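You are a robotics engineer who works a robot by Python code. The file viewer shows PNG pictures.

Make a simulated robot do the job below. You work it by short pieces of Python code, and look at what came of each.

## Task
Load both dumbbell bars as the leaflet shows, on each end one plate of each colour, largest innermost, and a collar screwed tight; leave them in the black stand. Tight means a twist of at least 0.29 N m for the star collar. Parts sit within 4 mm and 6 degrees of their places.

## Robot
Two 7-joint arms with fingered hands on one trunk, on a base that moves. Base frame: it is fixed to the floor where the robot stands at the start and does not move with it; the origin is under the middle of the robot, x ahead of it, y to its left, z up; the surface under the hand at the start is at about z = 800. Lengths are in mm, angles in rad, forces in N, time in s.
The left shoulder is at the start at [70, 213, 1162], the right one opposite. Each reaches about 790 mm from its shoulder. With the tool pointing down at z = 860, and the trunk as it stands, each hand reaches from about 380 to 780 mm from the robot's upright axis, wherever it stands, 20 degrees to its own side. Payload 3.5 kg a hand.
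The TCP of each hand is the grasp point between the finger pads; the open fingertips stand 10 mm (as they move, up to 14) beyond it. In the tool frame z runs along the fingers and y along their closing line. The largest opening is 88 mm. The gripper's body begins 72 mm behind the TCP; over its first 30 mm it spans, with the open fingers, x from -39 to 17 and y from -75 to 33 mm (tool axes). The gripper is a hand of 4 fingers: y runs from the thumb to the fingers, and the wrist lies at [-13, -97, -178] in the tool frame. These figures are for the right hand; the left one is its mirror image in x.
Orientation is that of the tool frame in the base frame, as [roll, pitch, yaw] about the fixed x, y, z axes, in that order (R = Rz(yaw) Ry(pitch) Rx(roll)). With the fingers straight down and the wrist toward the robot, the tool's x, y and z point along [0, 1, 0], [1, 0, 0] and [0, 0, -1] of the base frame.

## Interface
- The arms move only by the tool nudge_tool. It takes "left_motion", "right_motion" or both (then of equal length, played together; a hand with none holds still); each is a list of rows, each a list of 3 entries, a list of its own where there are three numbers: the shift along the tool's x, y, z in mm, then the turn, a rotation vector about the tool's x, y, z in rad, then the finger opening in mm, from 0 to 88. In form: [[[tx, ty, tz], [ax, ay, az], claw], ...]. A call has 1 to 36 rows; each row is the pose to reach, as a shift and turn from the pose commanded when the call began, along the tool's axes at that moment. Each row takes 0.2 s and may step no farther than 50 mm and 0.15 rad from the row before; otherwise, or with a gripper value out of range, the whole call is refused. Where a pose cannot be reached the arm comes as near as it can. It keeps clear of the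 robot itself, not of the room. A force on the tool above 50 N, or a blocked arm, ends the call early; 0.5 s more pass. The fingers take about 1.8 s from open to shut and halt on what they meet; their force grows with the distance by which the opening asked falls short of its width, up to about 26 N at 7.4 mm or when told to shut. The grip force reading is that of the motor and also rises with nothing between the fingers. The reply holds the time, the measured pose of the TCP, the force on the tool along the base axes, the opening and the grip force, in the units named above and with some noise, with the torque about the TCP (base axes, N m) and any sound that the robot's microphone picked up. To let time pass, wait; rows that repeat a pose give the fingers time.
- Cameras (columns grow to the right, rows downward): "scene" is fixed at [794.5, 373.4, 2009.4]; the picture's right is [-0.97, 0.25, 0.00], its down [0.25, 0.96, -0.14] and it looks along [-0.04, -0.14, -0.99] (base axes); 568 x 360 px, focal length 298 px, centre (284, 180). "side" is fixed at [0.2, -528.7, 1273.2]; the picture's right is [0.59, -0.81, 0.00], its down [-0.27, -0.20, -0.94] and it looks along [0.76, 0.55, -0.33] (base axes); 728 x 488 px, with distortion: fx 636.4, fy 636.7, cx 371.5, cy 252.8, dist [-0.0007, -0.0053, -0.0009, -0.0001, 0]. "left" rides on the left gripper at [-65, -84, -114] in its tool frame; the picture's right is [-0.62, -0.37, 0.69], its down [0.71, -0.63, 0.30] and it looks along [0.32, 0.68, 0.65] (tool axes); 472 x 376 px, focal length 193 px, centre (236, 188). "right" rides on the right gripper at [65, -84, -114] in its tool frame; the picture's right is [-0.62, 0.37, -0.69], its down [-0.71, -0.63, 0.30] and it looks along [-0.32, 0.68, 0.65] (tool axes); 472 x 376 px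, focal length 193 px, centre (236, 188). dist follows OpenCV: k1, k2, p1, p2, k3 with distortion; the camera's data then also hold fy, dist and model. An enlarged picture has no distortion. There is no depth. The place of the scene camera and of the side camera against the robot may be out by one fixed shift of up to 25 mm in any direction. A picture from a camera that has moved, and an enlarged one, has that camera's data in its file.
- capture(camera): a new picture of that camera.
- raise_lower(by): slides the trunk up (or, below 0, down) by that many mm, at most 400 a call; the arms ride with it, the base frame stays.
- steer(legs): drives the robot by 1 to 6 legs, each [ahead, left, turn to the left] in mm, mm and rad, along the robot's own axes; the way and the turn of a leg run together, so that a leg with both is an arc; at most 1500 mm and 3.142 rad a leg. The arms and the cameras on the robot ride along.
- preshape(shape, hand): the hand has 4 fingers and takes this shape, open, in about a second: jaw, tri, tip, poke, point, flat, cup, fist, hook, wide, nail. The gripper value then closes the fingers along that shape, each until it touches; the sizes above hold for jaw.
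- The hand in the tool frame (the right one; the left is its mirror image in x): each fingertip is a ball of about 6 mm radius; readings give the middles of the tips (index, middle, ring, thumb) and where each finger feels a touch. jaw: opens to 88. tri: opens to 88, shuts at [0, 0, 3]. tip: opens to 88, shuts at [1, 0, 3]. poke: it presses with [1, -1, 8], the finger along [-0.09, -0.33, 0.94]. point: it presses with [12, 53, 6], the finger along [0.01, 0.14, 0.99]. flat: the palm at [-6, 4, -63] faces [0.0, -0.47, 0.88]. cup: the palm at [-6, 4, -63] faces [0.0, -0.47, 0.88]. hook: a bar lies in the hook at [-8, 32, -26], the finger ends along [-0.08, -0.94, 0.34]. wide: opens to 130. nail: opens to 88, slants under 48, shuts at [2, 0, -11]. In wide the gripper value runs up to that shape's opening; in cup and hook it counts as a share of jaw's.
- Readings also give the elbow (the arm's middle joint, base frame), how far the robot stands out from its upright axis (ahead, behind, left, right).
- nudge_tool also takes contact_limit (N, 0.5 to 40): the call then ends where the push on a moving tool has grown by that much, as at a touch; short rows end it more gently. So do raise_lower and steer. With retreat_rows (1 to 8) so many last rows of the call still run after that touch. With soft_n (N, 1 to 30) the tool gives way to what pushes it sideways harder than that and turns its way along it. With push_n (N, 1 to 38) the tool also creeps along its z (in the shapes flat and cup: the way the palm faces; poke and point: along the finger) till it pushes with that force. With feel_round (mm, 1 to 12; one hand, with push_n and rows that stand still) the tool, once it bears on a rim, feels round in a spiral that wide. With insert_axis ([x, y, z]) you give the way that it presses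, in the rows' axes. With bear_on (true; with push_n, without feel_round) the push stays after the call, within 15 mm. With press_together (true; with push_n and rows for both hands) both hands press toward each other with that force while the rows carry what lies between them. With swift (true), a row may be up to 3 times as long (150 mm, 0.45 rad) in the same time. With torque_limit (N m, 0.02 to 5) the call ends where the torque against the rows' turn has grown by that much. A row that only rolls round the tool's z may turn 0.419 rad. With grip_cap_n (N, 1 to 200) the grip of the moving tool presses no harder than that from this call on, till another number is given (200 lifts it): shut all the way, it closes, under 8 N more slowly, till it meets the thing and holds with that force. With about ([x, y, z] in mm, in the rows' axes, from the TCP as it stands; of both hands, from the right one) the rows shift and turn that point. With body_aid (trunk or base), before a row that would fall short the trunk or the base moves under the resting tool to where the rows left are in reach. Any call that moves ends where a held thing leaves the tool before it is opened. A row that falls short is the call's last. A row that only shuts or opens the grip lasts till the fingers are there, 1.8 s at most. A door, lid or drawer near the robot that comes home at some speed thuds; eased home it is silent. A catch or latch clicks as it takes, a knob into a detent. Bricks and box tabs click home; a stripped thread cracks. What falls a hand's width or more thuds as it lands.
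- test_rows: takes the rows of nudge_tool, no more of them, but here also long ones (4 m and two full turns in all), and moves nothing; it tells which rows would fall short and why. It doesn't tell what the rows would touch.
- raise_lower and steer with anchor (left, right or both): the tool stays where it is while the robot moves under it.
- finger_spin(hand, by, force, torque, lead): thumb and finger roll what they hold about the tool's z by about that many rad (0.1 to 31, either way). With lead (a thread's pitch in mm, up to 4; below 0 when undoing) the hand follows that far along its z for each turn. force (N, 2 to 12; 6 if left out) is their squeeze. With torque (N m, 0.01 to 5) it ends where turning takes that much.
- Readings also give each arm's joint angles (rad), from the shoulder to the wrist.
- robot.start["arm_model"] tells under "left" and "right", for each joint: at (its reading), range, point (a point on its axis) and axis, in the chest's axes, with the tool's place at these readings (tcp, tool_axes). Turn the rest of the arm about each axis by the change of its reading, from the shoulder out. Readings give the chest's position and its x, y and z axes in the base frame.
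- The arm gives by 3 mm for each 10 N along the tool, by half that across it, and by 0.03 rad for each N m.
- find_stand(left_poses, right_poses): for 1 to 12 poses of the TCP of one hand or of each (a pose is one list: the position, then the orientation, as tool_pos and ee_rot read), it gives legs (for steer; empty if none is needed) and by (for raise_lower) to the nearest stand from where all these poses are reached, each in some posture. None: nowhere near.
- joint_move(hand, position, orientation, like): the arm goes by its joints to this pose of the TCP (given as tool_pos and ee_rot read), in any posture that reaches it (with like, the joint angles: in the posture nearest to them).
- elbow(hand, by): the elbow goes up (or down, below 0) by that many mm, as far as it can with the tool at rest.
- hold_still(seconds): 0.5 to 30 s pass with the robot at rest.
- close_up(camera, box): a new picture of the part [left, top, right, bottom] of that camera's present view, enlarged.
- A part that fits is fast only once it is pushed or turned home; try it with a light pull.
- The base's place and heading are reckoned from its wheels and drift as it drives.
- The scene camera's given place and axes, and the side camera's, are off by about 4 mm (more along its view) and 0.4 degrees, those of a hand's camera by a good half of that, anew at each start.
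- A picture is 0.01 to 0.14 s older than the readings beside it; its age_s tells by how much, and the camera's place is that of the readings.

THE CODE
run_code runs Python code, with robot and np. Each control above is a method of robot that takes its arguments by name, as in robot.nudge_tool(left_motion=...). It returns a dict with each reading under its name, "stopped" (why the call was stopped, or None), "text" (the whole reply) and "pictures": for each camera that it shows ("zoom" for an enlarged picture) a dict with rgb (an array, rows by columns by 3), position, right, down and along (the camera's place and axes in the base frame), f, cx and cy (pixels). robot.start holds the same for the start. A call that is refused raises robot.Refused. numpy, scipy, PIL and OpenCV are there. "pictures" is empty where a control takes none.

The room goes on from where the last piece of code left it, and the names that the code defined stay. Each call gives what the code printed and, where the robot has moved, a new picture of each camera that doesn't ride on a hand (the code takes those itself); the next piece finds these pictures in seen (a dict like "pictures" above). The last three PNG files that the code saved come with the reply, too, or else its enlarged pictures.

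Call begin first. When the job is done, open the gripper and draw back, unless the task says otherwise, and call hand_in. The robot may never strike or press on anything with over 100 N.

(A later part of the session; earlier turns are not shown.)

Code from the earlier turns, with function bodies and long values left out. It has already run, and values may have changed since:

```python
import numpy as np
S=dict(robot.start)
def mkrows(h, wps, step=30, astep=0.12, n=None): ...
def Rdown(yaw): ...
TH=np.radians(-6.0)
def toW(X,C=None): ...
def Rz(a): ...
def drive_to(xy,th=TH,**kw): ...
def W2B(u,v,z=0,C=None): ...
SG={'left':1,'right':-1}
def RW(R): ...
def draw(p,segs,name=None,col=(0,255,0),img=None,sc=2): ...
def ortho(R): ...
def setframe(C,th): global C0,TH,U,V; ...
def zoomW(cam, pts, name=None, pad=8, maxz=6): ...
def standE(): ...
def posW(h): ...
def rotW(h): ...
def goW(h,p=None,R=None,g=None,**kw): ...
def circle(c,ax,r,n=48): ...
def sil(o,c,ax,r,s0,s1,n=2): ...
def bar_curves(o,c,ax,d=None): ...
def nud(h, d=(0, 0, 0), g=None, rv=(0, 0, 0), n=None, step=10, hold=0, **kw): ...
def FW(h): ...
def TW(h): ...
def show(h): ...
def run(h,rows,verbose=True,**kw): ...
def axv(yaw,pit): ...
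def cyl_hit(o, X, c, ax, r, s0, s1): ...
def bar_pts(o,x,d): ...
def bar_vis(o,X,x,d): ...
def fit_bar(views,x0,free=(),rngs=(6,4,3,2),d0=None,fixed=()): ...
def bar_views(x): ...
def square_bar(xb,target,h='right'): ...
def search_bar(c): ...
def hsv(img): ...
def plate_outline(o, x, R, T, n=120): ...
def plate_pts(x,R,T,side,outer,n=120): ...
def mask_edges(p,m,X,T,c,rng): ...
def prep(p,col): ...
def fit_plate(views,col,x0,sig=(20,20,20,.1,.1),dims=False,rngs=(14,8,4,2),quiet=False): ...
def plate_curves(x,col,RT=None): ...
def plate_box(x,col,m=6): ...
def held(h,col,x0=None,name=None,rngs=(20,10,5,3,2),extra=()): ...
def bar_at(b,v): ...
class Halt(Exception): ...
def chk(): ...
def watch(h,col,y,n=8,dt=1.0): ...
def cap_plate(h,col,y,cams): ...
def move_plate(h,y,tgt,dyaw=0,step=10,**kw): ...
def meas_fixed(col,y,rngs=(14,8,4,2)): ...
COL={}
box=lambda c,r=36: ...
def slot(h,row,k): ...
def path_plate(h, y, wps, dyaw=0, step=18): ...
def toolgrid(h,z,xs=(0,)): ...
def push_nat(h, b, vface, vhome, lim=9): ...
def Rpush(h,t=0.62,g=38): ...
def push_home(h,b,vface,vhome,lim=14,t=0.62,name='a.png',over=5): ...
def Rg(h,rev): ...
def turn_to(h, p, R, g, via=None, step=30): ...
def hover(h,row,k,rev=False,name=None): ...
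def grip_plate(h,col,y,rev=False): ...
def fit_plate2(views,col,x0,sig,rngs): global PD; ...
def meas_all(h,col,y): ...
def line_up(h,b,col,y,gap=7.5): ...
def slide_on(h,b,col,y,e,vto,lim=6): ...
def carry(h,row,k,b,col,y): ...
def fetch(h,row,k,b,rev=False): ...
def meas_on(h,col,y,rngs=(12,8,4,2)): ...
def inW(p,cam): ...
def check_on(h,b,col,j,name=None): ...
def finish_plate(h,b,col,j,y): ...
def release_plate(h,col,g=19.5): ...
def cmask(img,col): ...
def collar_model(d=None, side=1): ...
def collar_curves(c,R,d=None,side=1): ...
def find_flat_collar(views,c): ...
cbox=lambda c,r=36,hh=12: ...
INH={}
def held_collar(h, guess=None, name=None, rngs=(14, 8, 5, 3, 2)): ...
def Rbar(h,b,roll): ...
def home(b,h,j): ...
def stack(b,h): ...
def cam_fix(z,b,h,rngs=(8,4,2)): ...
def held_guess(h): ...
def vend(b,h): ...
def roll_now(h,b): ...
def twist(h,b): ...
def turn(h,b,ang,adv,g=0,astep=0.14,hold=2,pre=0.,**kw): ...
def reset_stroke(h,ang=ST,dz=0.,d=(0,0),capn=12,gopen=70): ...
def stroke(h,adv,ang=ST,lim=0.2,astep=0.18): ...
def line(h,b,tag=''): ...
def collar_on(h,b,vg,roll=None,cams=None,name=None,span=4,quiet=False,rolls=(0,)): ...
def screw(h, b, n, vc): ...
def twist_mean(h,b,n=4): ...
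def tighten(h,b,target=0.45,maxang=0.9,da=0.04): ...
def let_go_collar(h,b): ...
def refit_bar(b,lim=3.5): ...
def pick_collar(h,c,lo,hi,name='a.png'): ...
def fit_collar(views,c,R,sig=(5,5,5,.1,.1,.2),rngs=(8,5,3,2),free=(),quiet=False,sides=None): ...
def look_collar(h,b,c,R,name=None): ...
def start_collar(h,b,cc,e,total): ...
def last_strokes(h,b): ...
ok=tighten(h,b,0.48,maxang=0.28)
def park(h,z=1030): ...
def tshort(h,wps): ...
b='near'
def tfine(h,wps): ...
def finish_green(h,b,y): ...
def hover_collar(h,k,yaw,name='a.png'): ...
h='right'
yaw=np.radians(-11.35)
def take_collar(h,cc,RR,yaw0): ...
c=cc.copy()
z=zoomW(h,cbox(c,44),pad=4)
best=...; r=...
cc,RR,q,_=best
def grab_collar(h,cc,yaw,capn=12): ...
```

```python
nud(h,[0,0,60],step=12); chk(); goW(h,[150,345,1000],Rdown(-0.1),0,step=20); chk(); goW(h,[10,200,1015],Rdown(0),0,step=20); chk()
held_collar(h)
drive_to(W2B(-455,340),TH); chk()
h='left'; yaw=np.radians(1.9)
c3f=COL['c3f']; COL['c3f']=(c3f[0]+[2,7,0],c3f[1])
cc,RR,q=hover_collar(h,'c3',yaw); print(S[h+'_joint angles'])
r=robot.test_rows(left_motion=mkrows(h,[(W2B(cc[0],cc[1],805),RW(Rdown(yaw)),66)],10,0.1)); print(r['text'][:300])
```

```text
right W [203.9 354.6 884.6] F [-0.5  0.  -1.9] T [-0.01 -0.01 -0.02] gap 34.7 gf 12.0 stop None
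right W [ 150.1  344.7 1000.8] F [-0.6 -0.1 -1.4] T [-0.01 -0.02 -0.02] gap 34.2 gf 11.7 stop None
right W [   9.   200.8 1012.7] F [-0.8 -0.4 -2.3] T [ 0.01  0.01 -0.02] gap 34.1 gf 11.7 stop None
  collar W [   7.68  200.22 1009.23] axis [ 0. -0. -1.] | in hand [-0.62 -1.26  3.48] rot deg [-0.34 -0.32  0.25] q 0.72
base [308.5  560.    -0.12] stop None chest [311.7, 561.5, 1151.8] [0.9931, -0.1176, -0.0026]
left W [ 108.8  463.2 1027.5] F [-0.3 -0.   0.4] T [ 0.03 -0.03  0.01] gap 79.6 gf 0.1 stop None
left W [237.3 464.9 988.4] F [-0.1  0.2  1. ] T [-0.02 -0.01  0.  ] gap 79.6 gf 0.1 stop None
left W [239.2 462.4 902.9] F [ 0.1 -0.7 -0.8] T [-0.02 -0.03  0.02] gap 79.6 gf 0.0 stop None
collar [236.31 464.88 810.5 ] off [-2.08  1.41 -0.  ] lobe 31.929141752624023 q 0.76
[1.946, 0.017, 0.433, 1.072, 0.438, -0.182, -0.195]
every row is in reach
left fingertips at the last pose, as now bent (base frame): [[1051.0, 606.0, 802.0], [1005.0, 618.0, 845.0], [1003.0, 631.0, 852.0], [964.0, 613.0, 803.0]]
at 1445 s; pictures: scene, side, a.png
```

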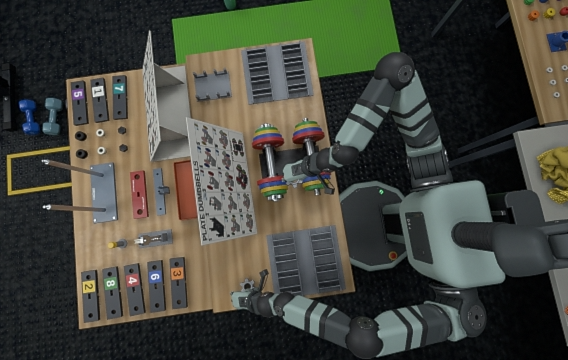

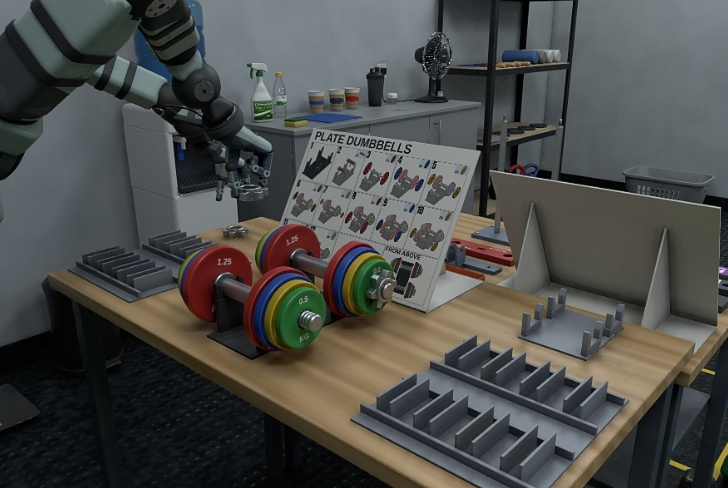

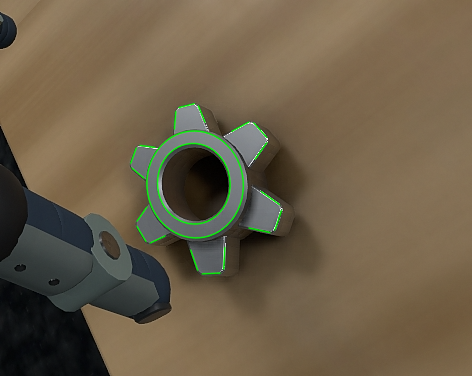

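```python
take_collar(h,cc,RR,yaw)
if S[h+'_mean force'][2]>-0.8: raise Halt('no weight')
nud(h,[0,0,60],step=12); chk(); goW(h,[150,480,1000],Rdown(0),0,step=20); chk(); goW(h,[15,590,1015],Rdown(0),0,step=20); chk()
drive_to(W2B(-460,0),TH); chk()
drive_to(W2B(-565,0),TH); chk()
held_collar('left'); held_collar('right'); print(posW('left'),posW('right'))
```

```text
yaw 1.9291417526240222
left W [236.3 466.5 880.7] F [-0.6  0.2  0. ] T [0.02 0.   0.  ] gap 71.2 gf 0.1 stop None
collar [236.19 466.19 810.41] axis [0.   0.01 1.  ] lobe dir [ 0.85  0.53 -0.  ] q 0.80
left W [236.2 467.2 844.1] F [-0.   0.1 -0.2] T [ 0.01  0.03 -0.02] gap 67.2 gf 0.1 stop None
left W [235.8 462.7 816.4] F [ 0.8 -0.2  0.3] T [ 0.01  0.02 -0.01] gap 66.8 gf 0.0 stop None
left W [235.2 462.4 816.3] F [-0.4 -0.2 -0.7] T [ 0.03 -0.03  0.06] gap 36.3 gf 5.1 stop None
  tips [[0.0, 23.3, 3.0], [7.2, -2.5, -47.2], [20.6, -5.7, -51.4], [-0.1, -25.0, 2.2]] [[-1.2, 20.6, 2.8], None, None, [-1.1, -20.8, 1.5]]
left W [237.  461.9 826.1] F [ 0.   0.5 -2.3] T [0.01 0.01 0.  ] gap 35.2 gf 12.8 stop None
  tips [[-0.6, 22.8, 2.9], [6.4, -1.5, -48.3], [21.2, -3.6, -54.8], [-0.4, -24.4, 2.4]] [[-0.5, 19.6, 2.6], None, None, [-0.6, -20.0, 2.3]] [0.07, -0.4, -1.61]
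  collar W [236.15 462.27 819.37] axis [-0.   -0.01 -1.  ] | in hand [ 0.35 -0.85  6.73] rot deg [ 0.3  -0.99 -0.37] q 0.63
left W [237.2 464.2 885.3] F [-0.3  0.3 -0.9] T [-0.    0.04 -0.01] gap 35.1 gf 12.3 stop None
left W [ 149.2  478.5 1000.9] F [-0.2 -0.6 -1.4] T [-0.01  0.01 -0.06] gap 34.8 gf 12.5 stop None
left W [  16.   591.3 1013.9] F [ 0.1  0.  -1.3] T [-0.04 -0.03  0.01] gap 35.1 gf 12.1 stop None
base [264.   225.9   -0.11] stop None chest [266.2, 227.0, 1153.0] [0.9932, -0.1166, -0.0027]
base [157.6  243.4   -0.12] stop None chest [158.3, 243.2, 1152.6] [0.9931, -0.1173, -0.0008]
  collar W [-100.38  255.73 1006.67] axis [ 0.01 -0.08 -1.  ] | in hand [-0.69  0.3   8.64] rot deg [-0.   -4.09  0.86] q 0.43
  collar W [-107.02 -233.9  1011.09] axis [ 0.  0. -1.] | in hand [-0.6  -1.48  3.71] rot deg [-0.16 -0.09  0.7 ] q 0.64
[-100.73  256.46 1015.3 ] [-105.54 -233.31 1014.8 ]
at 1464 s; pictures: scene, side, b.png
```

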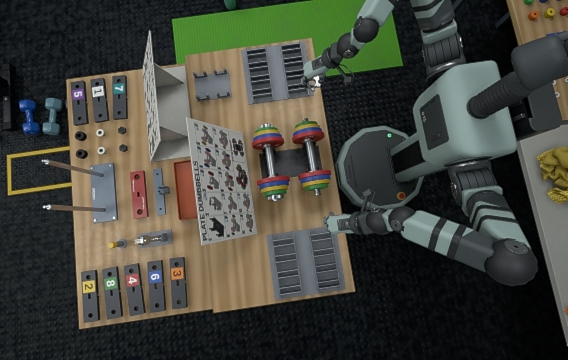

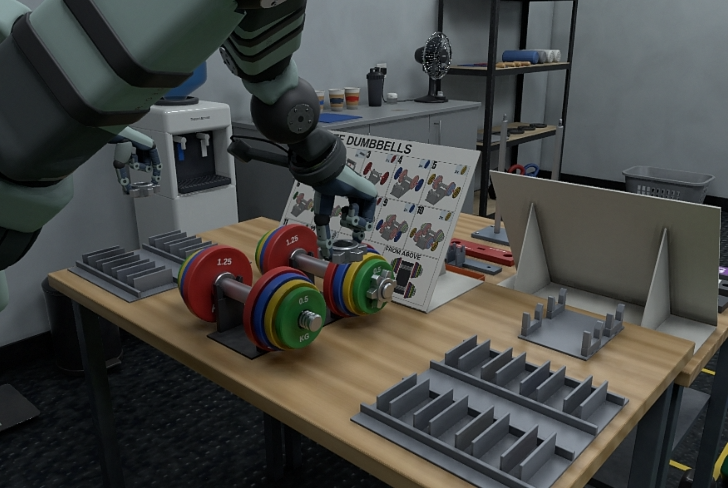

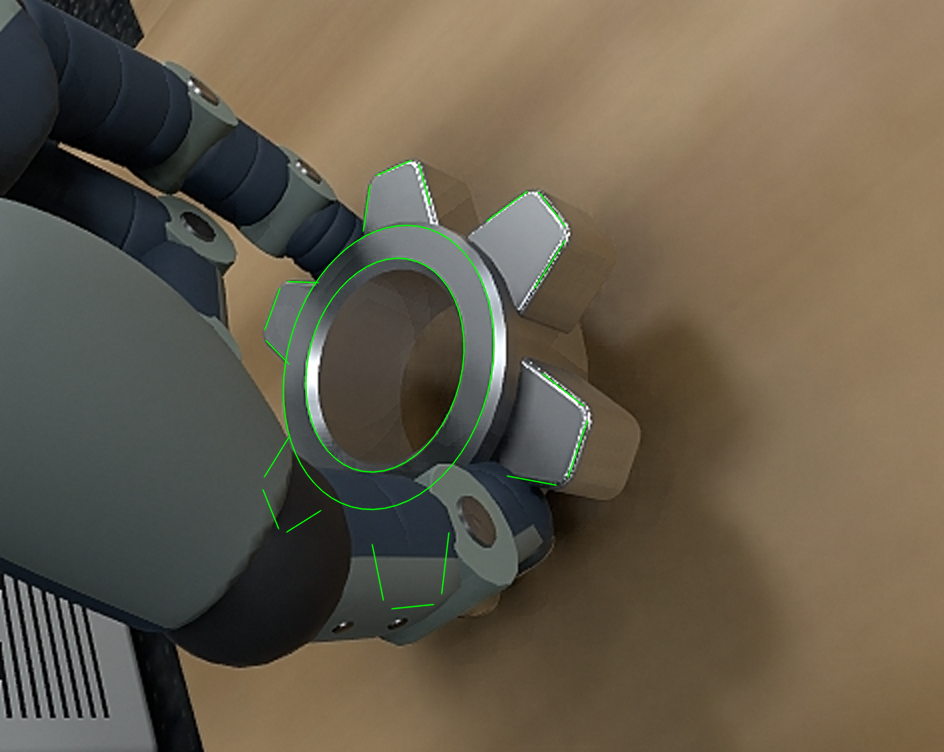

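```python
h='left'; s=SG[h]; ABOUT=[0.3,1.5,0]
INH[h]=(np.array([0.35,-0.85,6.73]),np.eye(3))
held_collar(h,name='b.png')
R0=Rbar(h,b,-0.6)
p1=bar_at(b,vend(b,h)+s*60)-R0@INH[h][0]
ok=tfine(h,[(p1+[0,20,80],R0,0),(p1,R0,0),(p1-[0,60,0],R0,0),(p1-[0,60,0],Rbar(h,b,0.65),0),(p1-[0,75,0],Rbar(h,b,-0.6),0)])
if ok:
    goW(h,p1+[0,20,80],R0,0,step=20,astep=0.1); chk(); goW(h,p1,R0,0,step=12); chk()
    held_collar(h,name='a.png')
    z=zoomW(h,plate_box(stack(b,h)[1][1],'blue',20),pad=2); z2,x,ql=cam_fix(z,b,h,rngs=(25,16,10,6,4,2)); print(x,ql)
    draw(z2,[l for c_,y in stack(b,h)[1:] for l in plate_curves(y,c_)[::2]],'c.png',sc=1)
```

```text
collar W [-100.39  256.19 1007.3 ] axis [ 0.02 -0.04 -1.  ] | in hand [-0.24  0.29  8.  ] rot deg [-0.56 -1.84  0.42] q 0.52
Traceback (most recent call last):
  File "code124", line 6, in <module>
    ok=tfine(h,[(p1+[0,20,80],R0,0),(p1,R0,0),(p1-[0,60,0],R0,0),(p1-[0,60,0],Rbar(h,b,0.65),0),(p1-[0,75,0],Rbar(h,b,-0.6),0)])
  File "code99", line 2, in tfine
    r=robot.test_rows(**{h+'_motion':mkrows(h,[(W2B(*p),RW(R),g) for p,R,g in wps],40,0.14)}); t=r['text'].split('\n')[0]; print(h,t[:500]); return 'every row' in t
Refused: the rows must be a list of 1 to 36 entries
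at 1464 s; pictures: b.png
```

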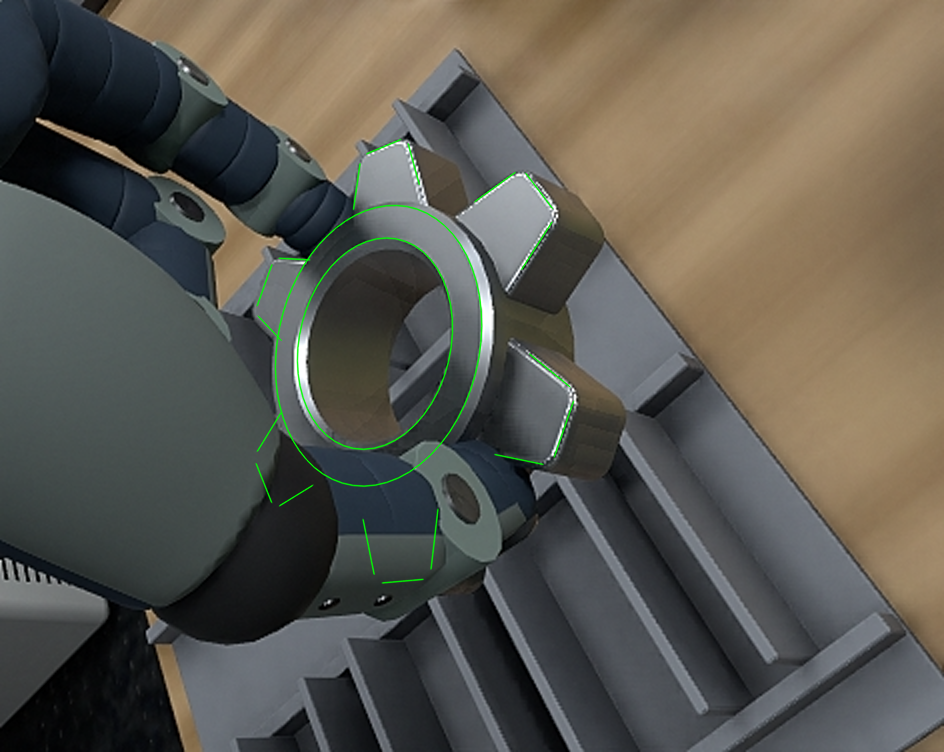

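```python
def tfine(h,wps,step=50,astep=0.25):
    r=robot.test_rows(**{h+'_motion':mkrows(h,[(W2B(*p),RW(R),g) for p,R,g in wps],step,astep)}); t=r['text'].split('\n')[0]; print(h,t[:500]); return 'every row' in t
INH[h]=(np.array([0.35,0,6.7]),np.eye(3))
p1=bar_at(b,vend(b,h)+s*60)-R0@INH[h][0]
ok=tfine(h,[(p1+[0,20,80],R0,0),(p1,R0,0),(p1-[0,60,0],R0,0),(p1-[0,60,0],Rbar(h,b,0.65),0),(p1-[0,75,0],Rbar(h,b,-0.6),0)])
if ok:
    goW(h,p1+[0,20,80],R0,0,step=20,astep=0.1); chk(); goW(h,p1,R0,0,step=12); chk()
    held_collar(h,name='a.png')
    z=zoomW(h,plate_box(stack(b,h)[1][1],'blue',20),pad=2); z2,x,ql=cam_fix(z,b,h,rngs=(25,16,10,6,4,2)); print(x,ql)
    draw(z2,[l for c_,y in stack(b,h)[1:] for l in plate_curves(y,c_)[::2]],'c.png',sc=1)
```

```text
left every row is in reach
left W [-77.3 238.1 954.3] F [ 0.5 -0.  -2.6] T [0.07 0.04 0.01] gap 34.2 gf 11.7 stop None
left W [-80.9 220.  874.7] F [ 1.   0.4 -1.1] T [0.03 0.02 0.  ] gap 34.2 gf 12.2 stop None
  collar W [-80.91 212.71 873.95] axis [ 0.05 -1.   -0.03] | in hand [-0.41  0.64  7.27] rot deg [-0.19 -3.21  0.02] q 0.63
[ 0.3  -3.26 -0.2  -0.   -0.   -0.  ] (197, 0.7563451776649747)
at 1471 s; pictures: scene, side, a.png, c.png
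```

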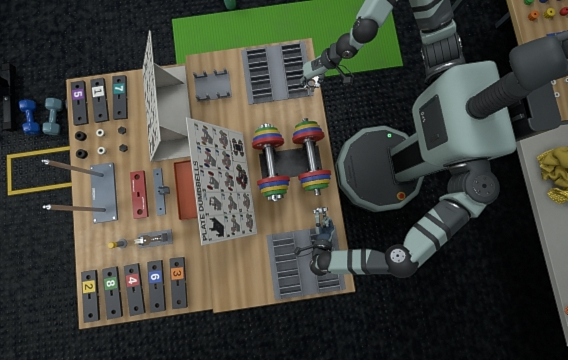

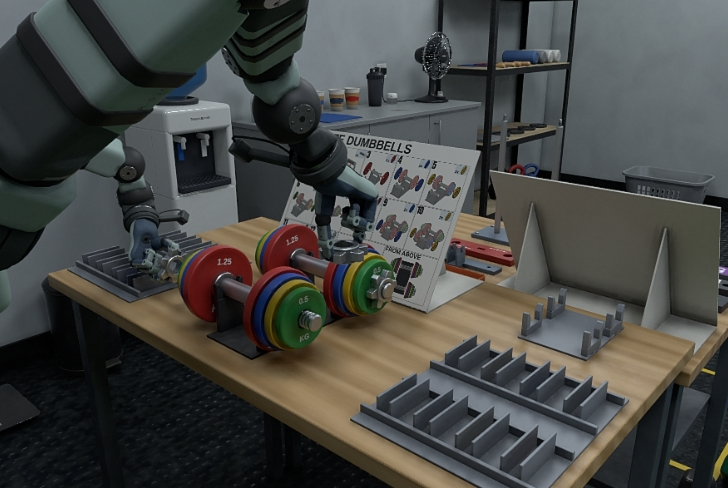

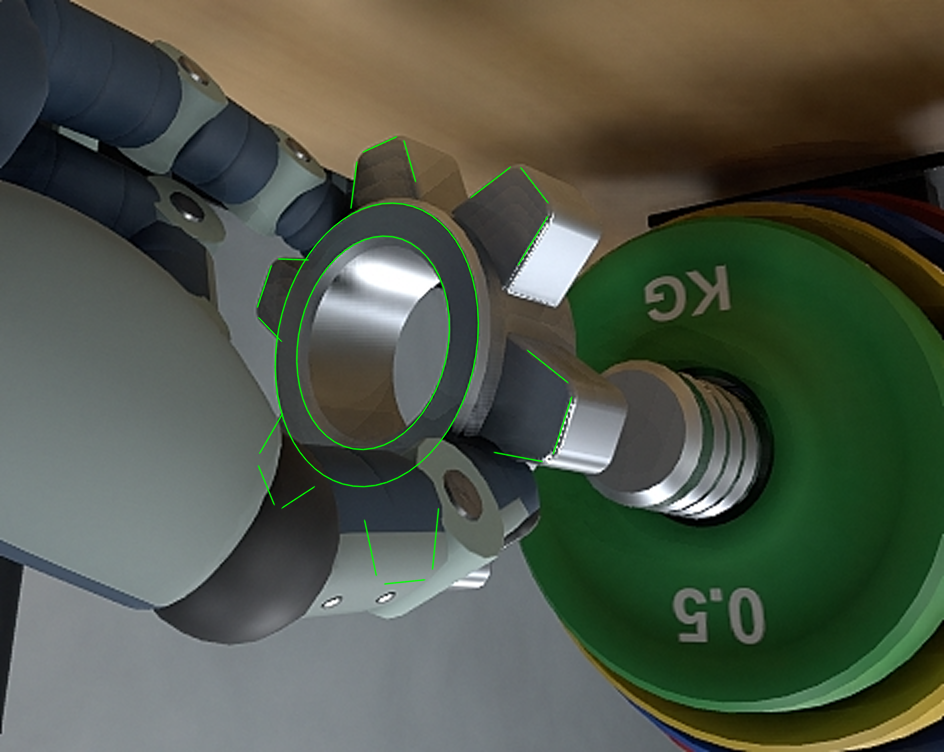

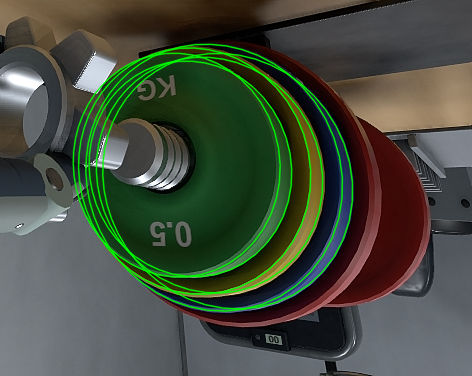

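```python
setframe(W2B(-0.3,3.0),TH)
goW(h,bar_at(b,vend(b,h)+s*18)-R0@INH[h][0],R0,0,step=8); chk()
nud(h,hold=2)
cc,RR,e,tilt,q,x=look_collar(h,b,*held_guess(h),name='a.png')
vs=[zoomW('scene',cbox(cc,45,40))]
c2,R2,q2,_=fit_collar(vs,cc,RR,sig=(2,2,2,.08,.08,.05),rngs=(6,4,3,2)); draw(vs[0],collar_curves(c2,R2,side=-1),'b.png',sc=2)
```

```text
left W [-82.6 176.  877.2] F [ 0.1 -0.3 -1.7] T [ 0.02 -0.03  0.  ] gap 34.2 gf 12.1 stop None
left W [-82.7 176.  877.1] F [-1.1 -0.1 -2.8] T [0.03 0.03 0.01] gap 34.2 gf 12.3 stop None
  cam shift [ 0.2   1.15 -0.48] (176, 0.6306818181818182) | collar [-82.07 169.16 876.7 ] to axis [ 1.4   0.   -0.79] tilt deg [-1.82 -0.01 -2.39] q 0.62 front past end -7.2
collar [-82.55 169.31 876.78] axis [ 0.01 -1.    0.04] lobe dir [-0.83  0.01  0.56] q 0.49
at 1474 s; pictures: scene, side, a.png, b.png
```

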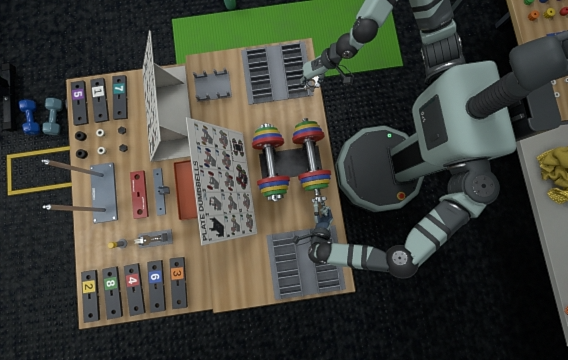

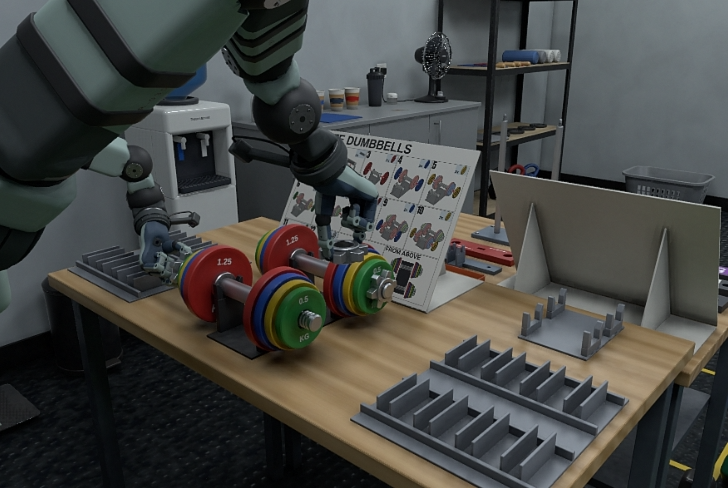

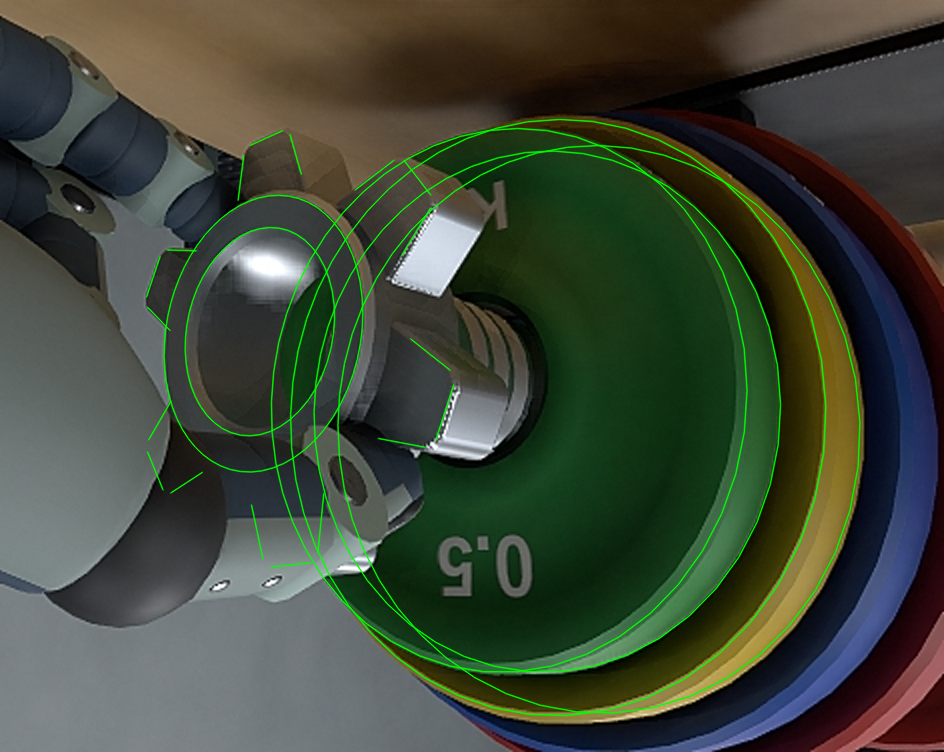

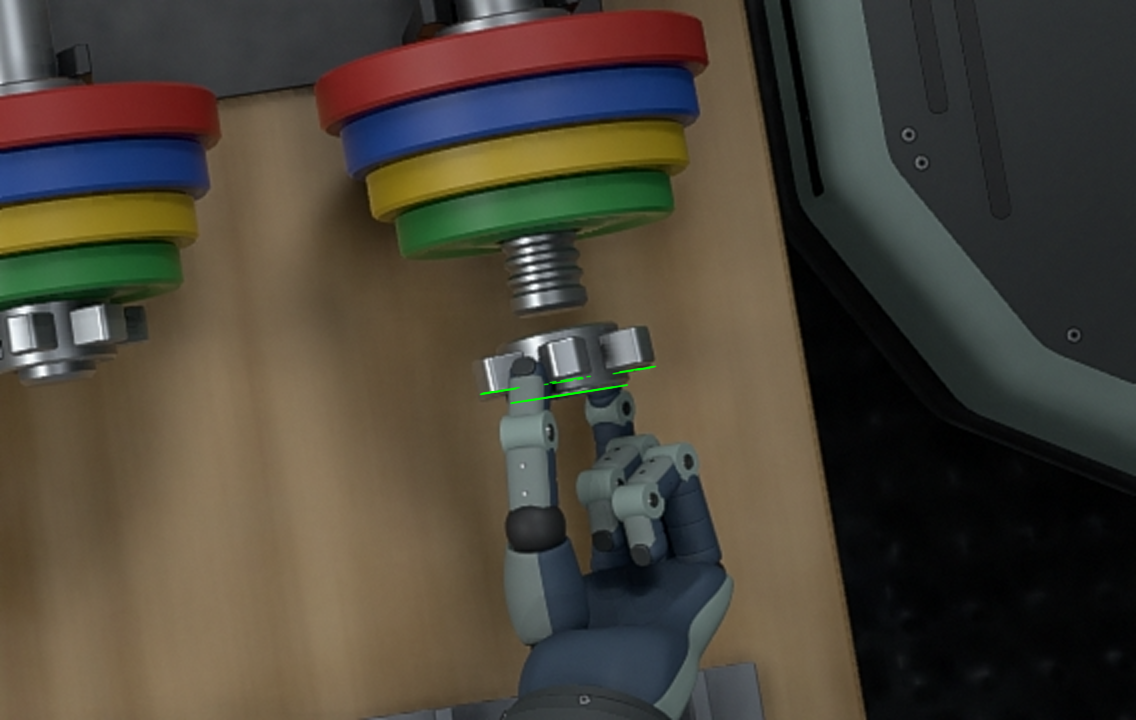

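```python
c3,F=start_collar(h,b,cc,e,1.2)
print(c3,F)
```

```text
left W [-80.  171.3 877.1] F [-0.3  0.8 -2.1] T [0.02 0.01 0.03] gap 34.3 gf 11.9 stop None
  cam shift [ 0.03  0.5  -0.35] (174, 0.7183908045977011) | collar [-80.47 164.97 876.99] to axis [-0.18  0.   -1.08] tilt deg [-1.51 -0.01 -1.82] q 0.60 front past end -3.0
left W [-80.2 171.4 875.8] F [-0.6  0.9 -2.1] T [-0.02  0.03  0.02] gap 34.1 gf 12.0 stop None
  | ["stopped in row 6 (left hand): the force on the tool changed by as much as was asked; the commanded pose now lies on the row's line, as far along as the tool got"]
left W [-80.4 168.6 875.9] F [-0.8  0.5 -1.3] T [ 0.04 -0.02 -0.02] gap 34.5 gf 12.2 stop stopped in row 6 (left hand): the force on the tool changed by as much as was asked; the commanded pose now lies on the row's line, as far along as the tool got
left W [-80.4 168.6 875.9] F [-1.  -1.3 -1.4] T [ 0.01  0.   -0.06] gap 34.5 gf 11.7 stop None
[-1.06, -0.47, -1.01]
  cam shift [-0.11  0.55 -0.69] (172, 0.6976744186046512) | collar [-81.01 161.02 875.82] to axis [0.39 0.   0.1 ] tilt deg [-0.51 -0.    0.25] q 0.58 front past end 1.0
turn  roll 0.60 p [-82.  167.  877.2] F [ 2.6 -0.7 -1.4] twist -0.07 gap 34.3 gf 12.1 
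  cam shift [ 0.97 -0.3  -1.05] (177, 0.711864406779661) | collar [-80.57 159.88 875.79] to axis [-0.06  0.    0.12] tilt deg [-0.55 -0.   -0.72] q 0.60 front past end 2.1
left W [-82.1 167.3 877.6] F [ 3.3 -4.2 -2.8] T [0.05 0.08 0.03] gap 34.5 gf 12.1 stop None
pull [ 2.69 -3.78 -2.23]
  cam shift [ 0.89 -0.16 -0.83] (179, 0.6983240223463687) | collar [-80.59 159.9  875.83] to axis [-0.03  0.    0.08] tilt deg [-0.46 -0.   -0.22] q 0.64 front past end 2.1
left W [-82.  167.  877.6] F [ 3.  -1.7 -1.9] T [0.02 0.07 0.01] gap 34.3 gf 12.0 stop None
[-80.59 159.9  875.83] [ 2.69 -3.78 -2.23]
at 1483 s; pictures: scene, side, a.png
```

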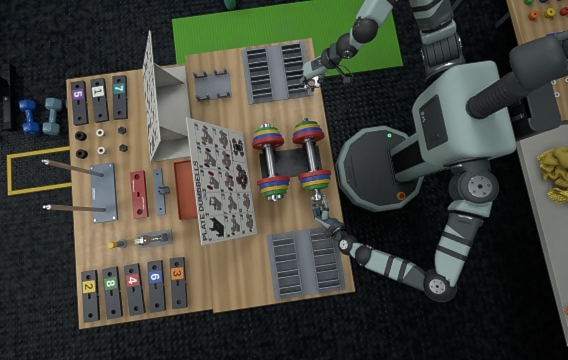

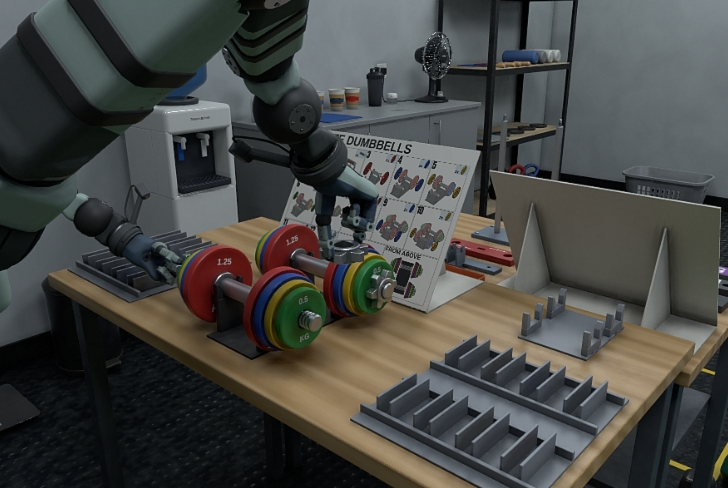

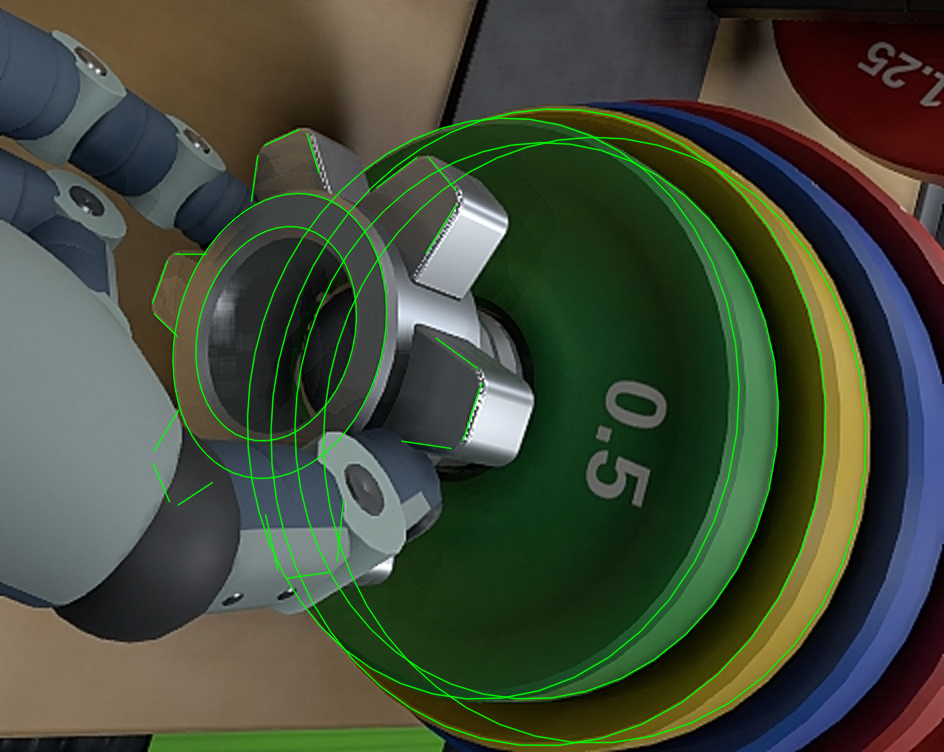

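```python
dt=rotW(h).T@np.array([0.8,0,-0.3])
reset_stroke(h,dz=2.0,d=dt[:2]); chk(); line(h,b,'grip ')
vc,stop=screw(h,b,5,c3[1])
cc,a,q=collar_on(h,b,vc,name='a.png'); print(vc,stop)
```

```text
grip  roll -0.45 p [-80.3 165.5 874.4] F [-0.3 -0.  -0.1] twist -0.04 gap 36.0 gf 5.3 
turn  roll 0.60 p [-81.8 161.9 876.4] F [-0.9 -0.7  0.4] twist -0.02 gap 37.2 gf 5.5 
  collar v 155.41 roll -0.489 q 0.56  gap to plate 18.14  hand behind it 4.8
154.89525558890304 False
at 1525 s; pictures: scene, side, a.png
```

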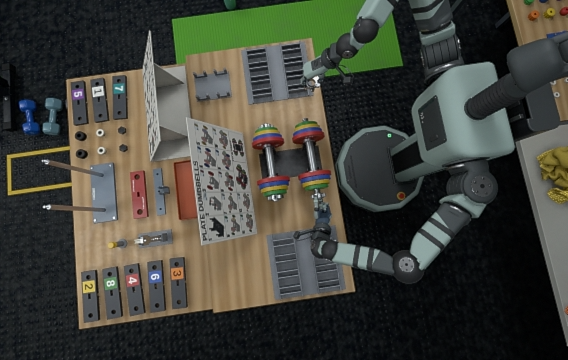

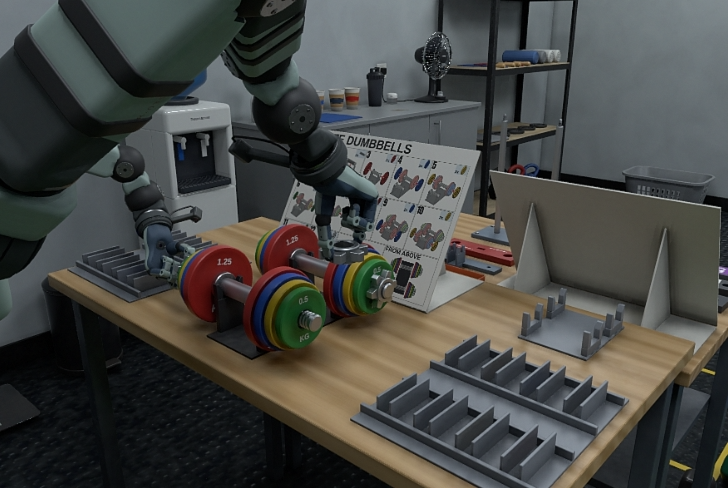

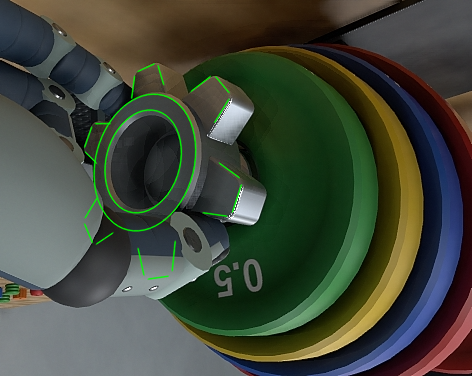

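```python
VC={'left':cc[1]}
nud(h,g=70,hold=1)
h='right'; s=SG[h]; ABOUT=[0,-0.8,0]
held_collar(h)
R0=Rbar(h,b,-0.6)
p1=bar_at(b,vend(b,h)+s*60)-R0@INH[h][0]
ok=tfine(h,[(p1+[0,s*20,80],R0,0),(p1,R0,0),(p1-[0,s*60,0],R0,0),(p1-[0,s*60,0],Rbar(h,b,0.65),0),(p1-[0,s*75,0],Rbar(h,b,-0.6),0)])
if ok:
    goW(h,p1+[0,s*20,80],R0,0,step=20,astep=0.1); chk(); goW(h,p1,R0,0,step=12); chk()
    held_collar(h)
    goW(h,bar_at(b,vend(b,h)+s*20)-R0@INH[h][0],R0,0,step=8); chk(); nud(h,hold=2)
    cc,RR,e,tilt,q,x=look_collar(h,b,*held_guess(h),name='a.png')
    vs=[zoomW(c_,cbox(cc,45,40)) for c_ in('scene','side')]
    c2,R2,q2,_=fit_collar(vs,cc,RR,sig=(2,2,2,.08,.08,.05),rngs=(6,4,3,2)); draw(vs[1],collar_curves(c2,R2,side=-1),'b.png',sc=1)
```

```text
left W [-80.1 160.6 875.5] F [ 0.5 -0.   0.3] T [-0.03 -0.02 -0.02] gap 70.1 gf 0.0 stop None
  collar W [-105.56 -235.4  1009.87] axis [ 0. -0. -1.] | in hand [-0.47 -1.87  4.23] rot deg [-0.17 -0.19  0.12] q 0.63
right every row is in reach
right W [ -77.3 -236.6  954. ] F [ 1.1  0.3 -1.9] T [0.01 0.01 0.01] gap 32.0 gf 11.9 stop None
right W [ -76.8 -219.9  876.1] F [ 0.1 -0.1 -2. ] T [ 0.   -0.04  0.  ] gap 32.1 gf 11.9 stop None
  collar W [ -78.36 -215.81  875.56] axis [-0.05  1.   -0.01] | in hand [-1.54 -0.41  4.05] rot deg [ 0.88 -2.32 -1.32] q 0.65
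right W [ -77.6 -177.6  876.2] F [-1.1 -0.8 -1.5] T [-0.02  0.01  0.01] gap 32.3 gf 12.1 stop None
right W [ -77.6 -177.9  876.1] F [-0.2  0.8 -1.9] T [-0.04 -0.    0.01] gap 32.3 gf 12.1 stop None
  cam shift [0.71 3.09 0.37] (206, 0.6407766990291263) | collar [ -77.9  -171.08  876.  ] to axis [-0.84  0.   -0.01] tilt deg [ 0.74  0.   -1.57] q 0.63 front past end -7.5
collar [ -77.99 -172.67  876.37] axis [-0.05  1.   -0.  ] lobe dir [0.83 0.04 0.56] q 0.57
at 1536 s; pictures: scene, side, a.png, b.png
```

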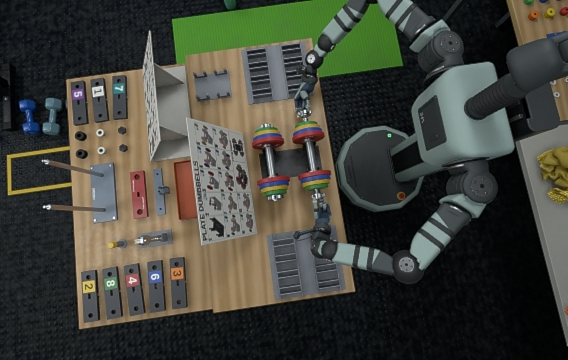

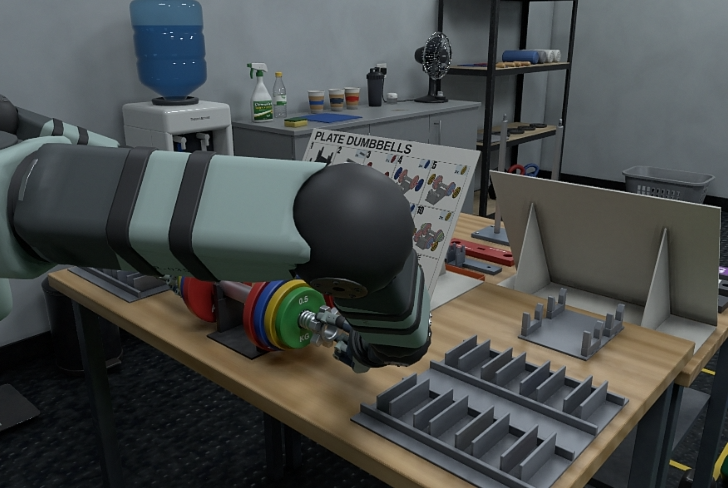

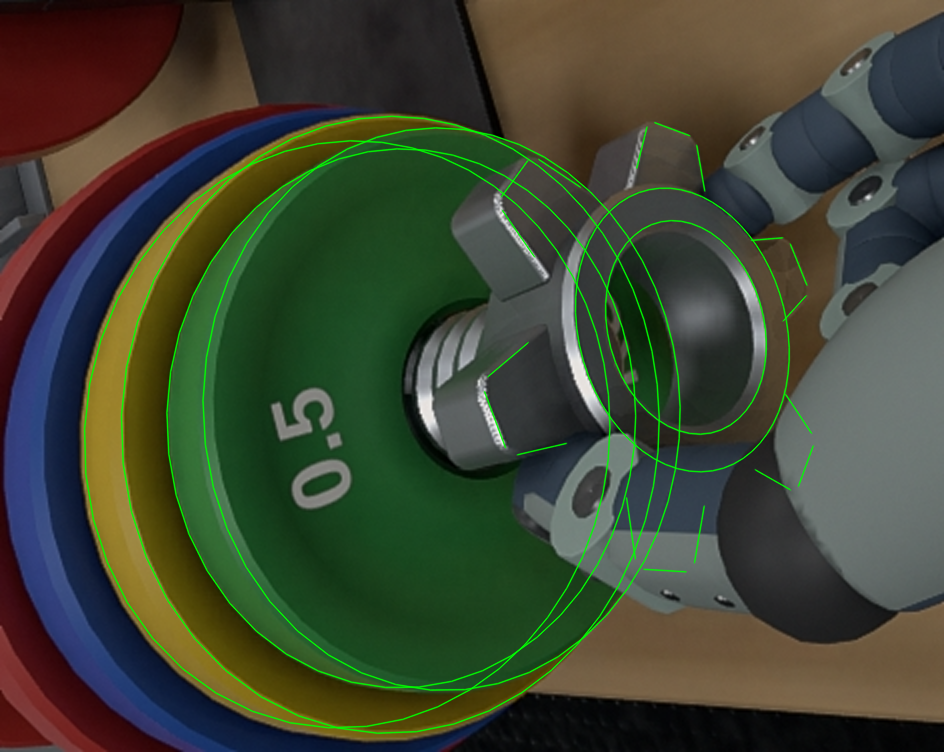

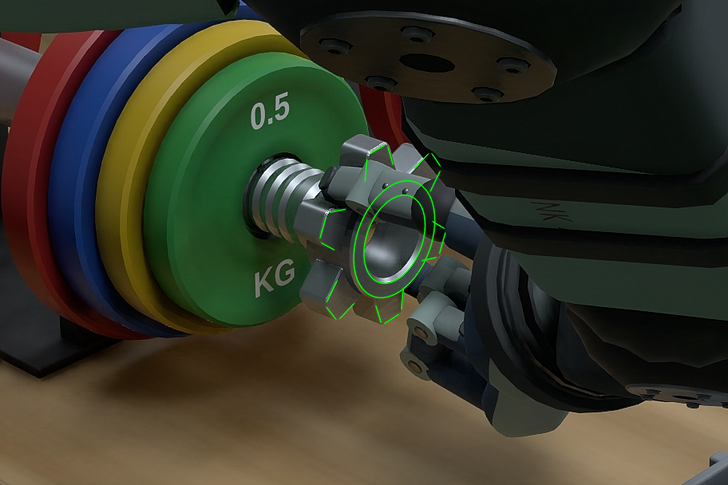

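```python
print(toW(S['right_elbow']),toW([0.2,-528.7,1273.2]))
c3,F=start_collar(h,b,cc,e,1.2)
print(c3,F)
```

```text
[-344.15 -467.65 1137.3 ] [-634.08 -783.89 1273.2 ]
right W [ -77.4 -174.6  875.1] F [ 0.8  0.1 -3. ] T [ 0.   -0.01 -0.01] gap 32.3 gf 12.3 stop None
  cam shift [0.09 2.9  0.9 ] (203, 0.5763546798029556) | collar [ -78.46 -167.12  876.05] to axis [-0.31  0.   -0.06] tilt deg [ 0.62  0.   -1.73] q 0.63 front past end -3.5
right W [ -78.4 -172.7  876.1] F [-0.1 -0.2 -2.1] T [ 0.02 -0.03 -0.01] gap 32.3 gf 12.1 stop None
  | ["stopped in row 12 (right hand): the force on the tool changed by as much as was asked; the commanded pose now lies on the row's line, as far along as the tool got"]
right W [ -78.5 -168.6  875.3] F [-0.  -0.6 -1.4] T [-0.06  0.04 -0.02] gap 32.8 gf 12.1 stop stopped in row 12 (right hand): the force on the tool changed by as much as was asked; the commanded pose now lies on the row's line, as far along as the tool got
right W [ -78.3 -168.5  875.6] F [-1.6 -0.6 -3.6] T [-0.06  0.04 -0.02] gap 32.8 gf 11.9 stop None
[-0.82, -1.15, -2.52]
  cam shift [ 0.31  3.03 -0.08] (200, 0.595) | collar [ -78.92 -161.81  875.15] to axis [0.12 0.   0.84] tilt deg [0.43 0.   0.56] q 0.60 front past end 1.8
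turn  roll 0.60 p [ -79.1 -166.9  876.6] F [-2.  -3.1 -2.3] twist -0.02 gap 33.8 gf 12.3 
  cam shift [ 1.11  1.74 -0.16] (188, 0.574468085106383) | collar [ -79.04 -161.9   875.91] to axis [0.24 0.   0.08] tilt deg [ 0.24  0.   -0.11] q 0.61 front past end 1.7
right W [ -79.1 -167.   876.4] F [-0.4  1.1 -1.7] T [-0.04 -0.06  0.02] gap 33.8 gf 12.2 stop None
pull [-0.75  1.03 -2.01]
  cam shift [ 1.21  1.78 -0.14] (188, 0.574468085106383) | collar [ -79.27 -161.71  875.83] to axis [0.47 0.   0.16] tilt deg [ 0.3   0.   -0.22] q 0.63 front past end 1.9
right W [ -79.3 -166.6  876.3] F [-0.  -1.7 -1.2] T [ 0.   -0.03 -0.02] gap 33.6 gf 11.4 stop None
[ -79.27 -161.71  875.83] [-0.75  1.03 -2.01]
at 1545 s; pictures: scene, side, a.png
```

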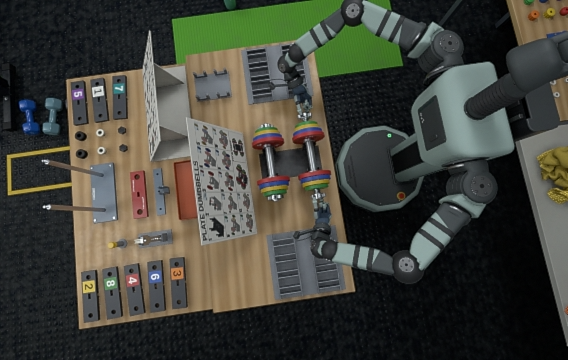

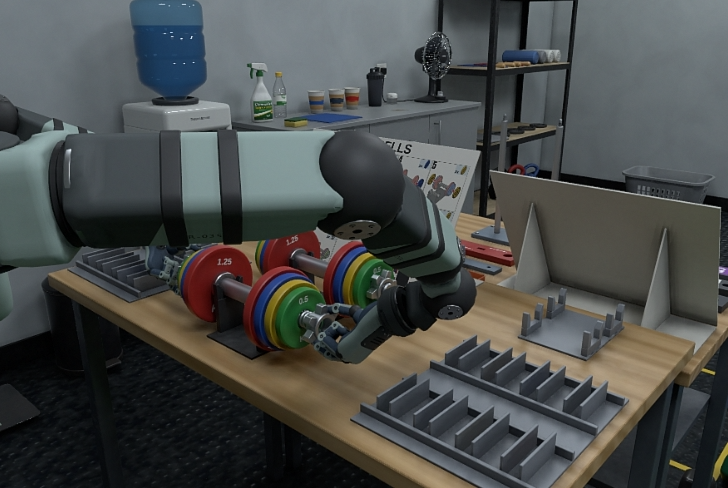

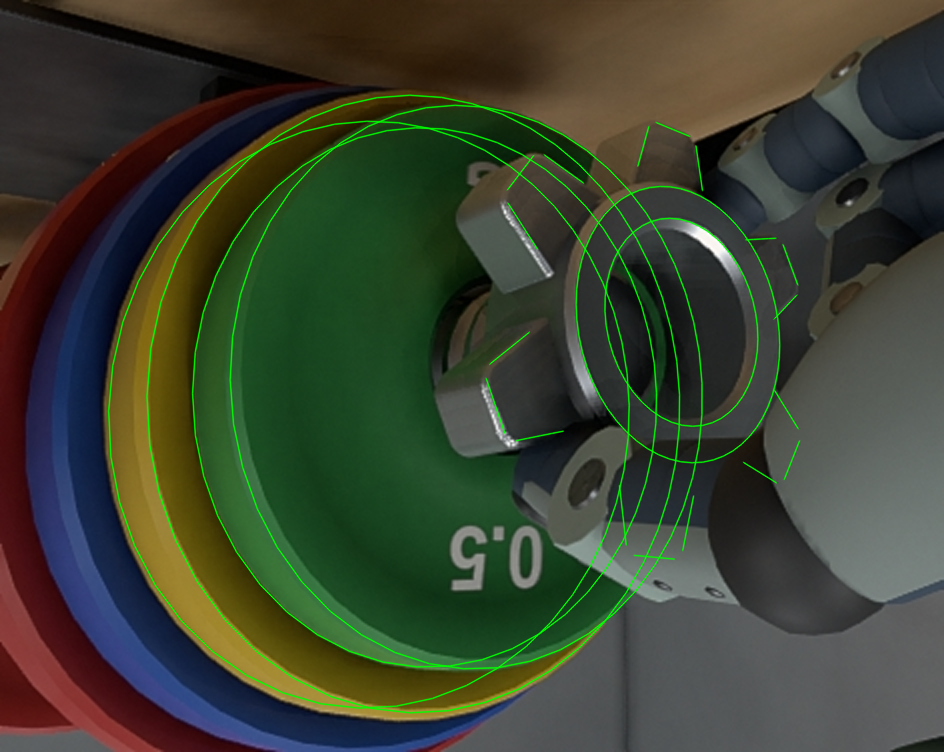

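```python
nud(h,[0,s*5,0],n=3,hold=3); F=Rz(-TH)@np.array(S[h+'_mean force']); print('pull',F)
c3,R3,e,tilt,q,x=look_collar(h,b,*held_guess(h),name='a.png')
nud(h,[0,-s*4.5,0],n=2,hold=2)
```

```text
right W [ -80.  -167.9  876.3] F [ 1.3  5.6 -4.4] T [-0.05 -0.05 -0.01] gap 33.5 gf 12.3 stop None
pull [ 1.17  5.67 -4.29]
  cam shift [ 1.    1.33 -0.69] (187, 0.5561497326203209) | collar [ -79.05 -161.98  875.91] to axis [0.25 0.   0.08] tilt deg [ 0.1   0.   -0.28] q 0.63 front past end 1.6
right W [ -79.5 -168.2  875.7] F [-0.3 -0.1 -1.3] T [-0.03  0.06  0.03] gap 33.5 gf 12.5 stop None
at 1548 s; pictures: scene, side, a.png
```

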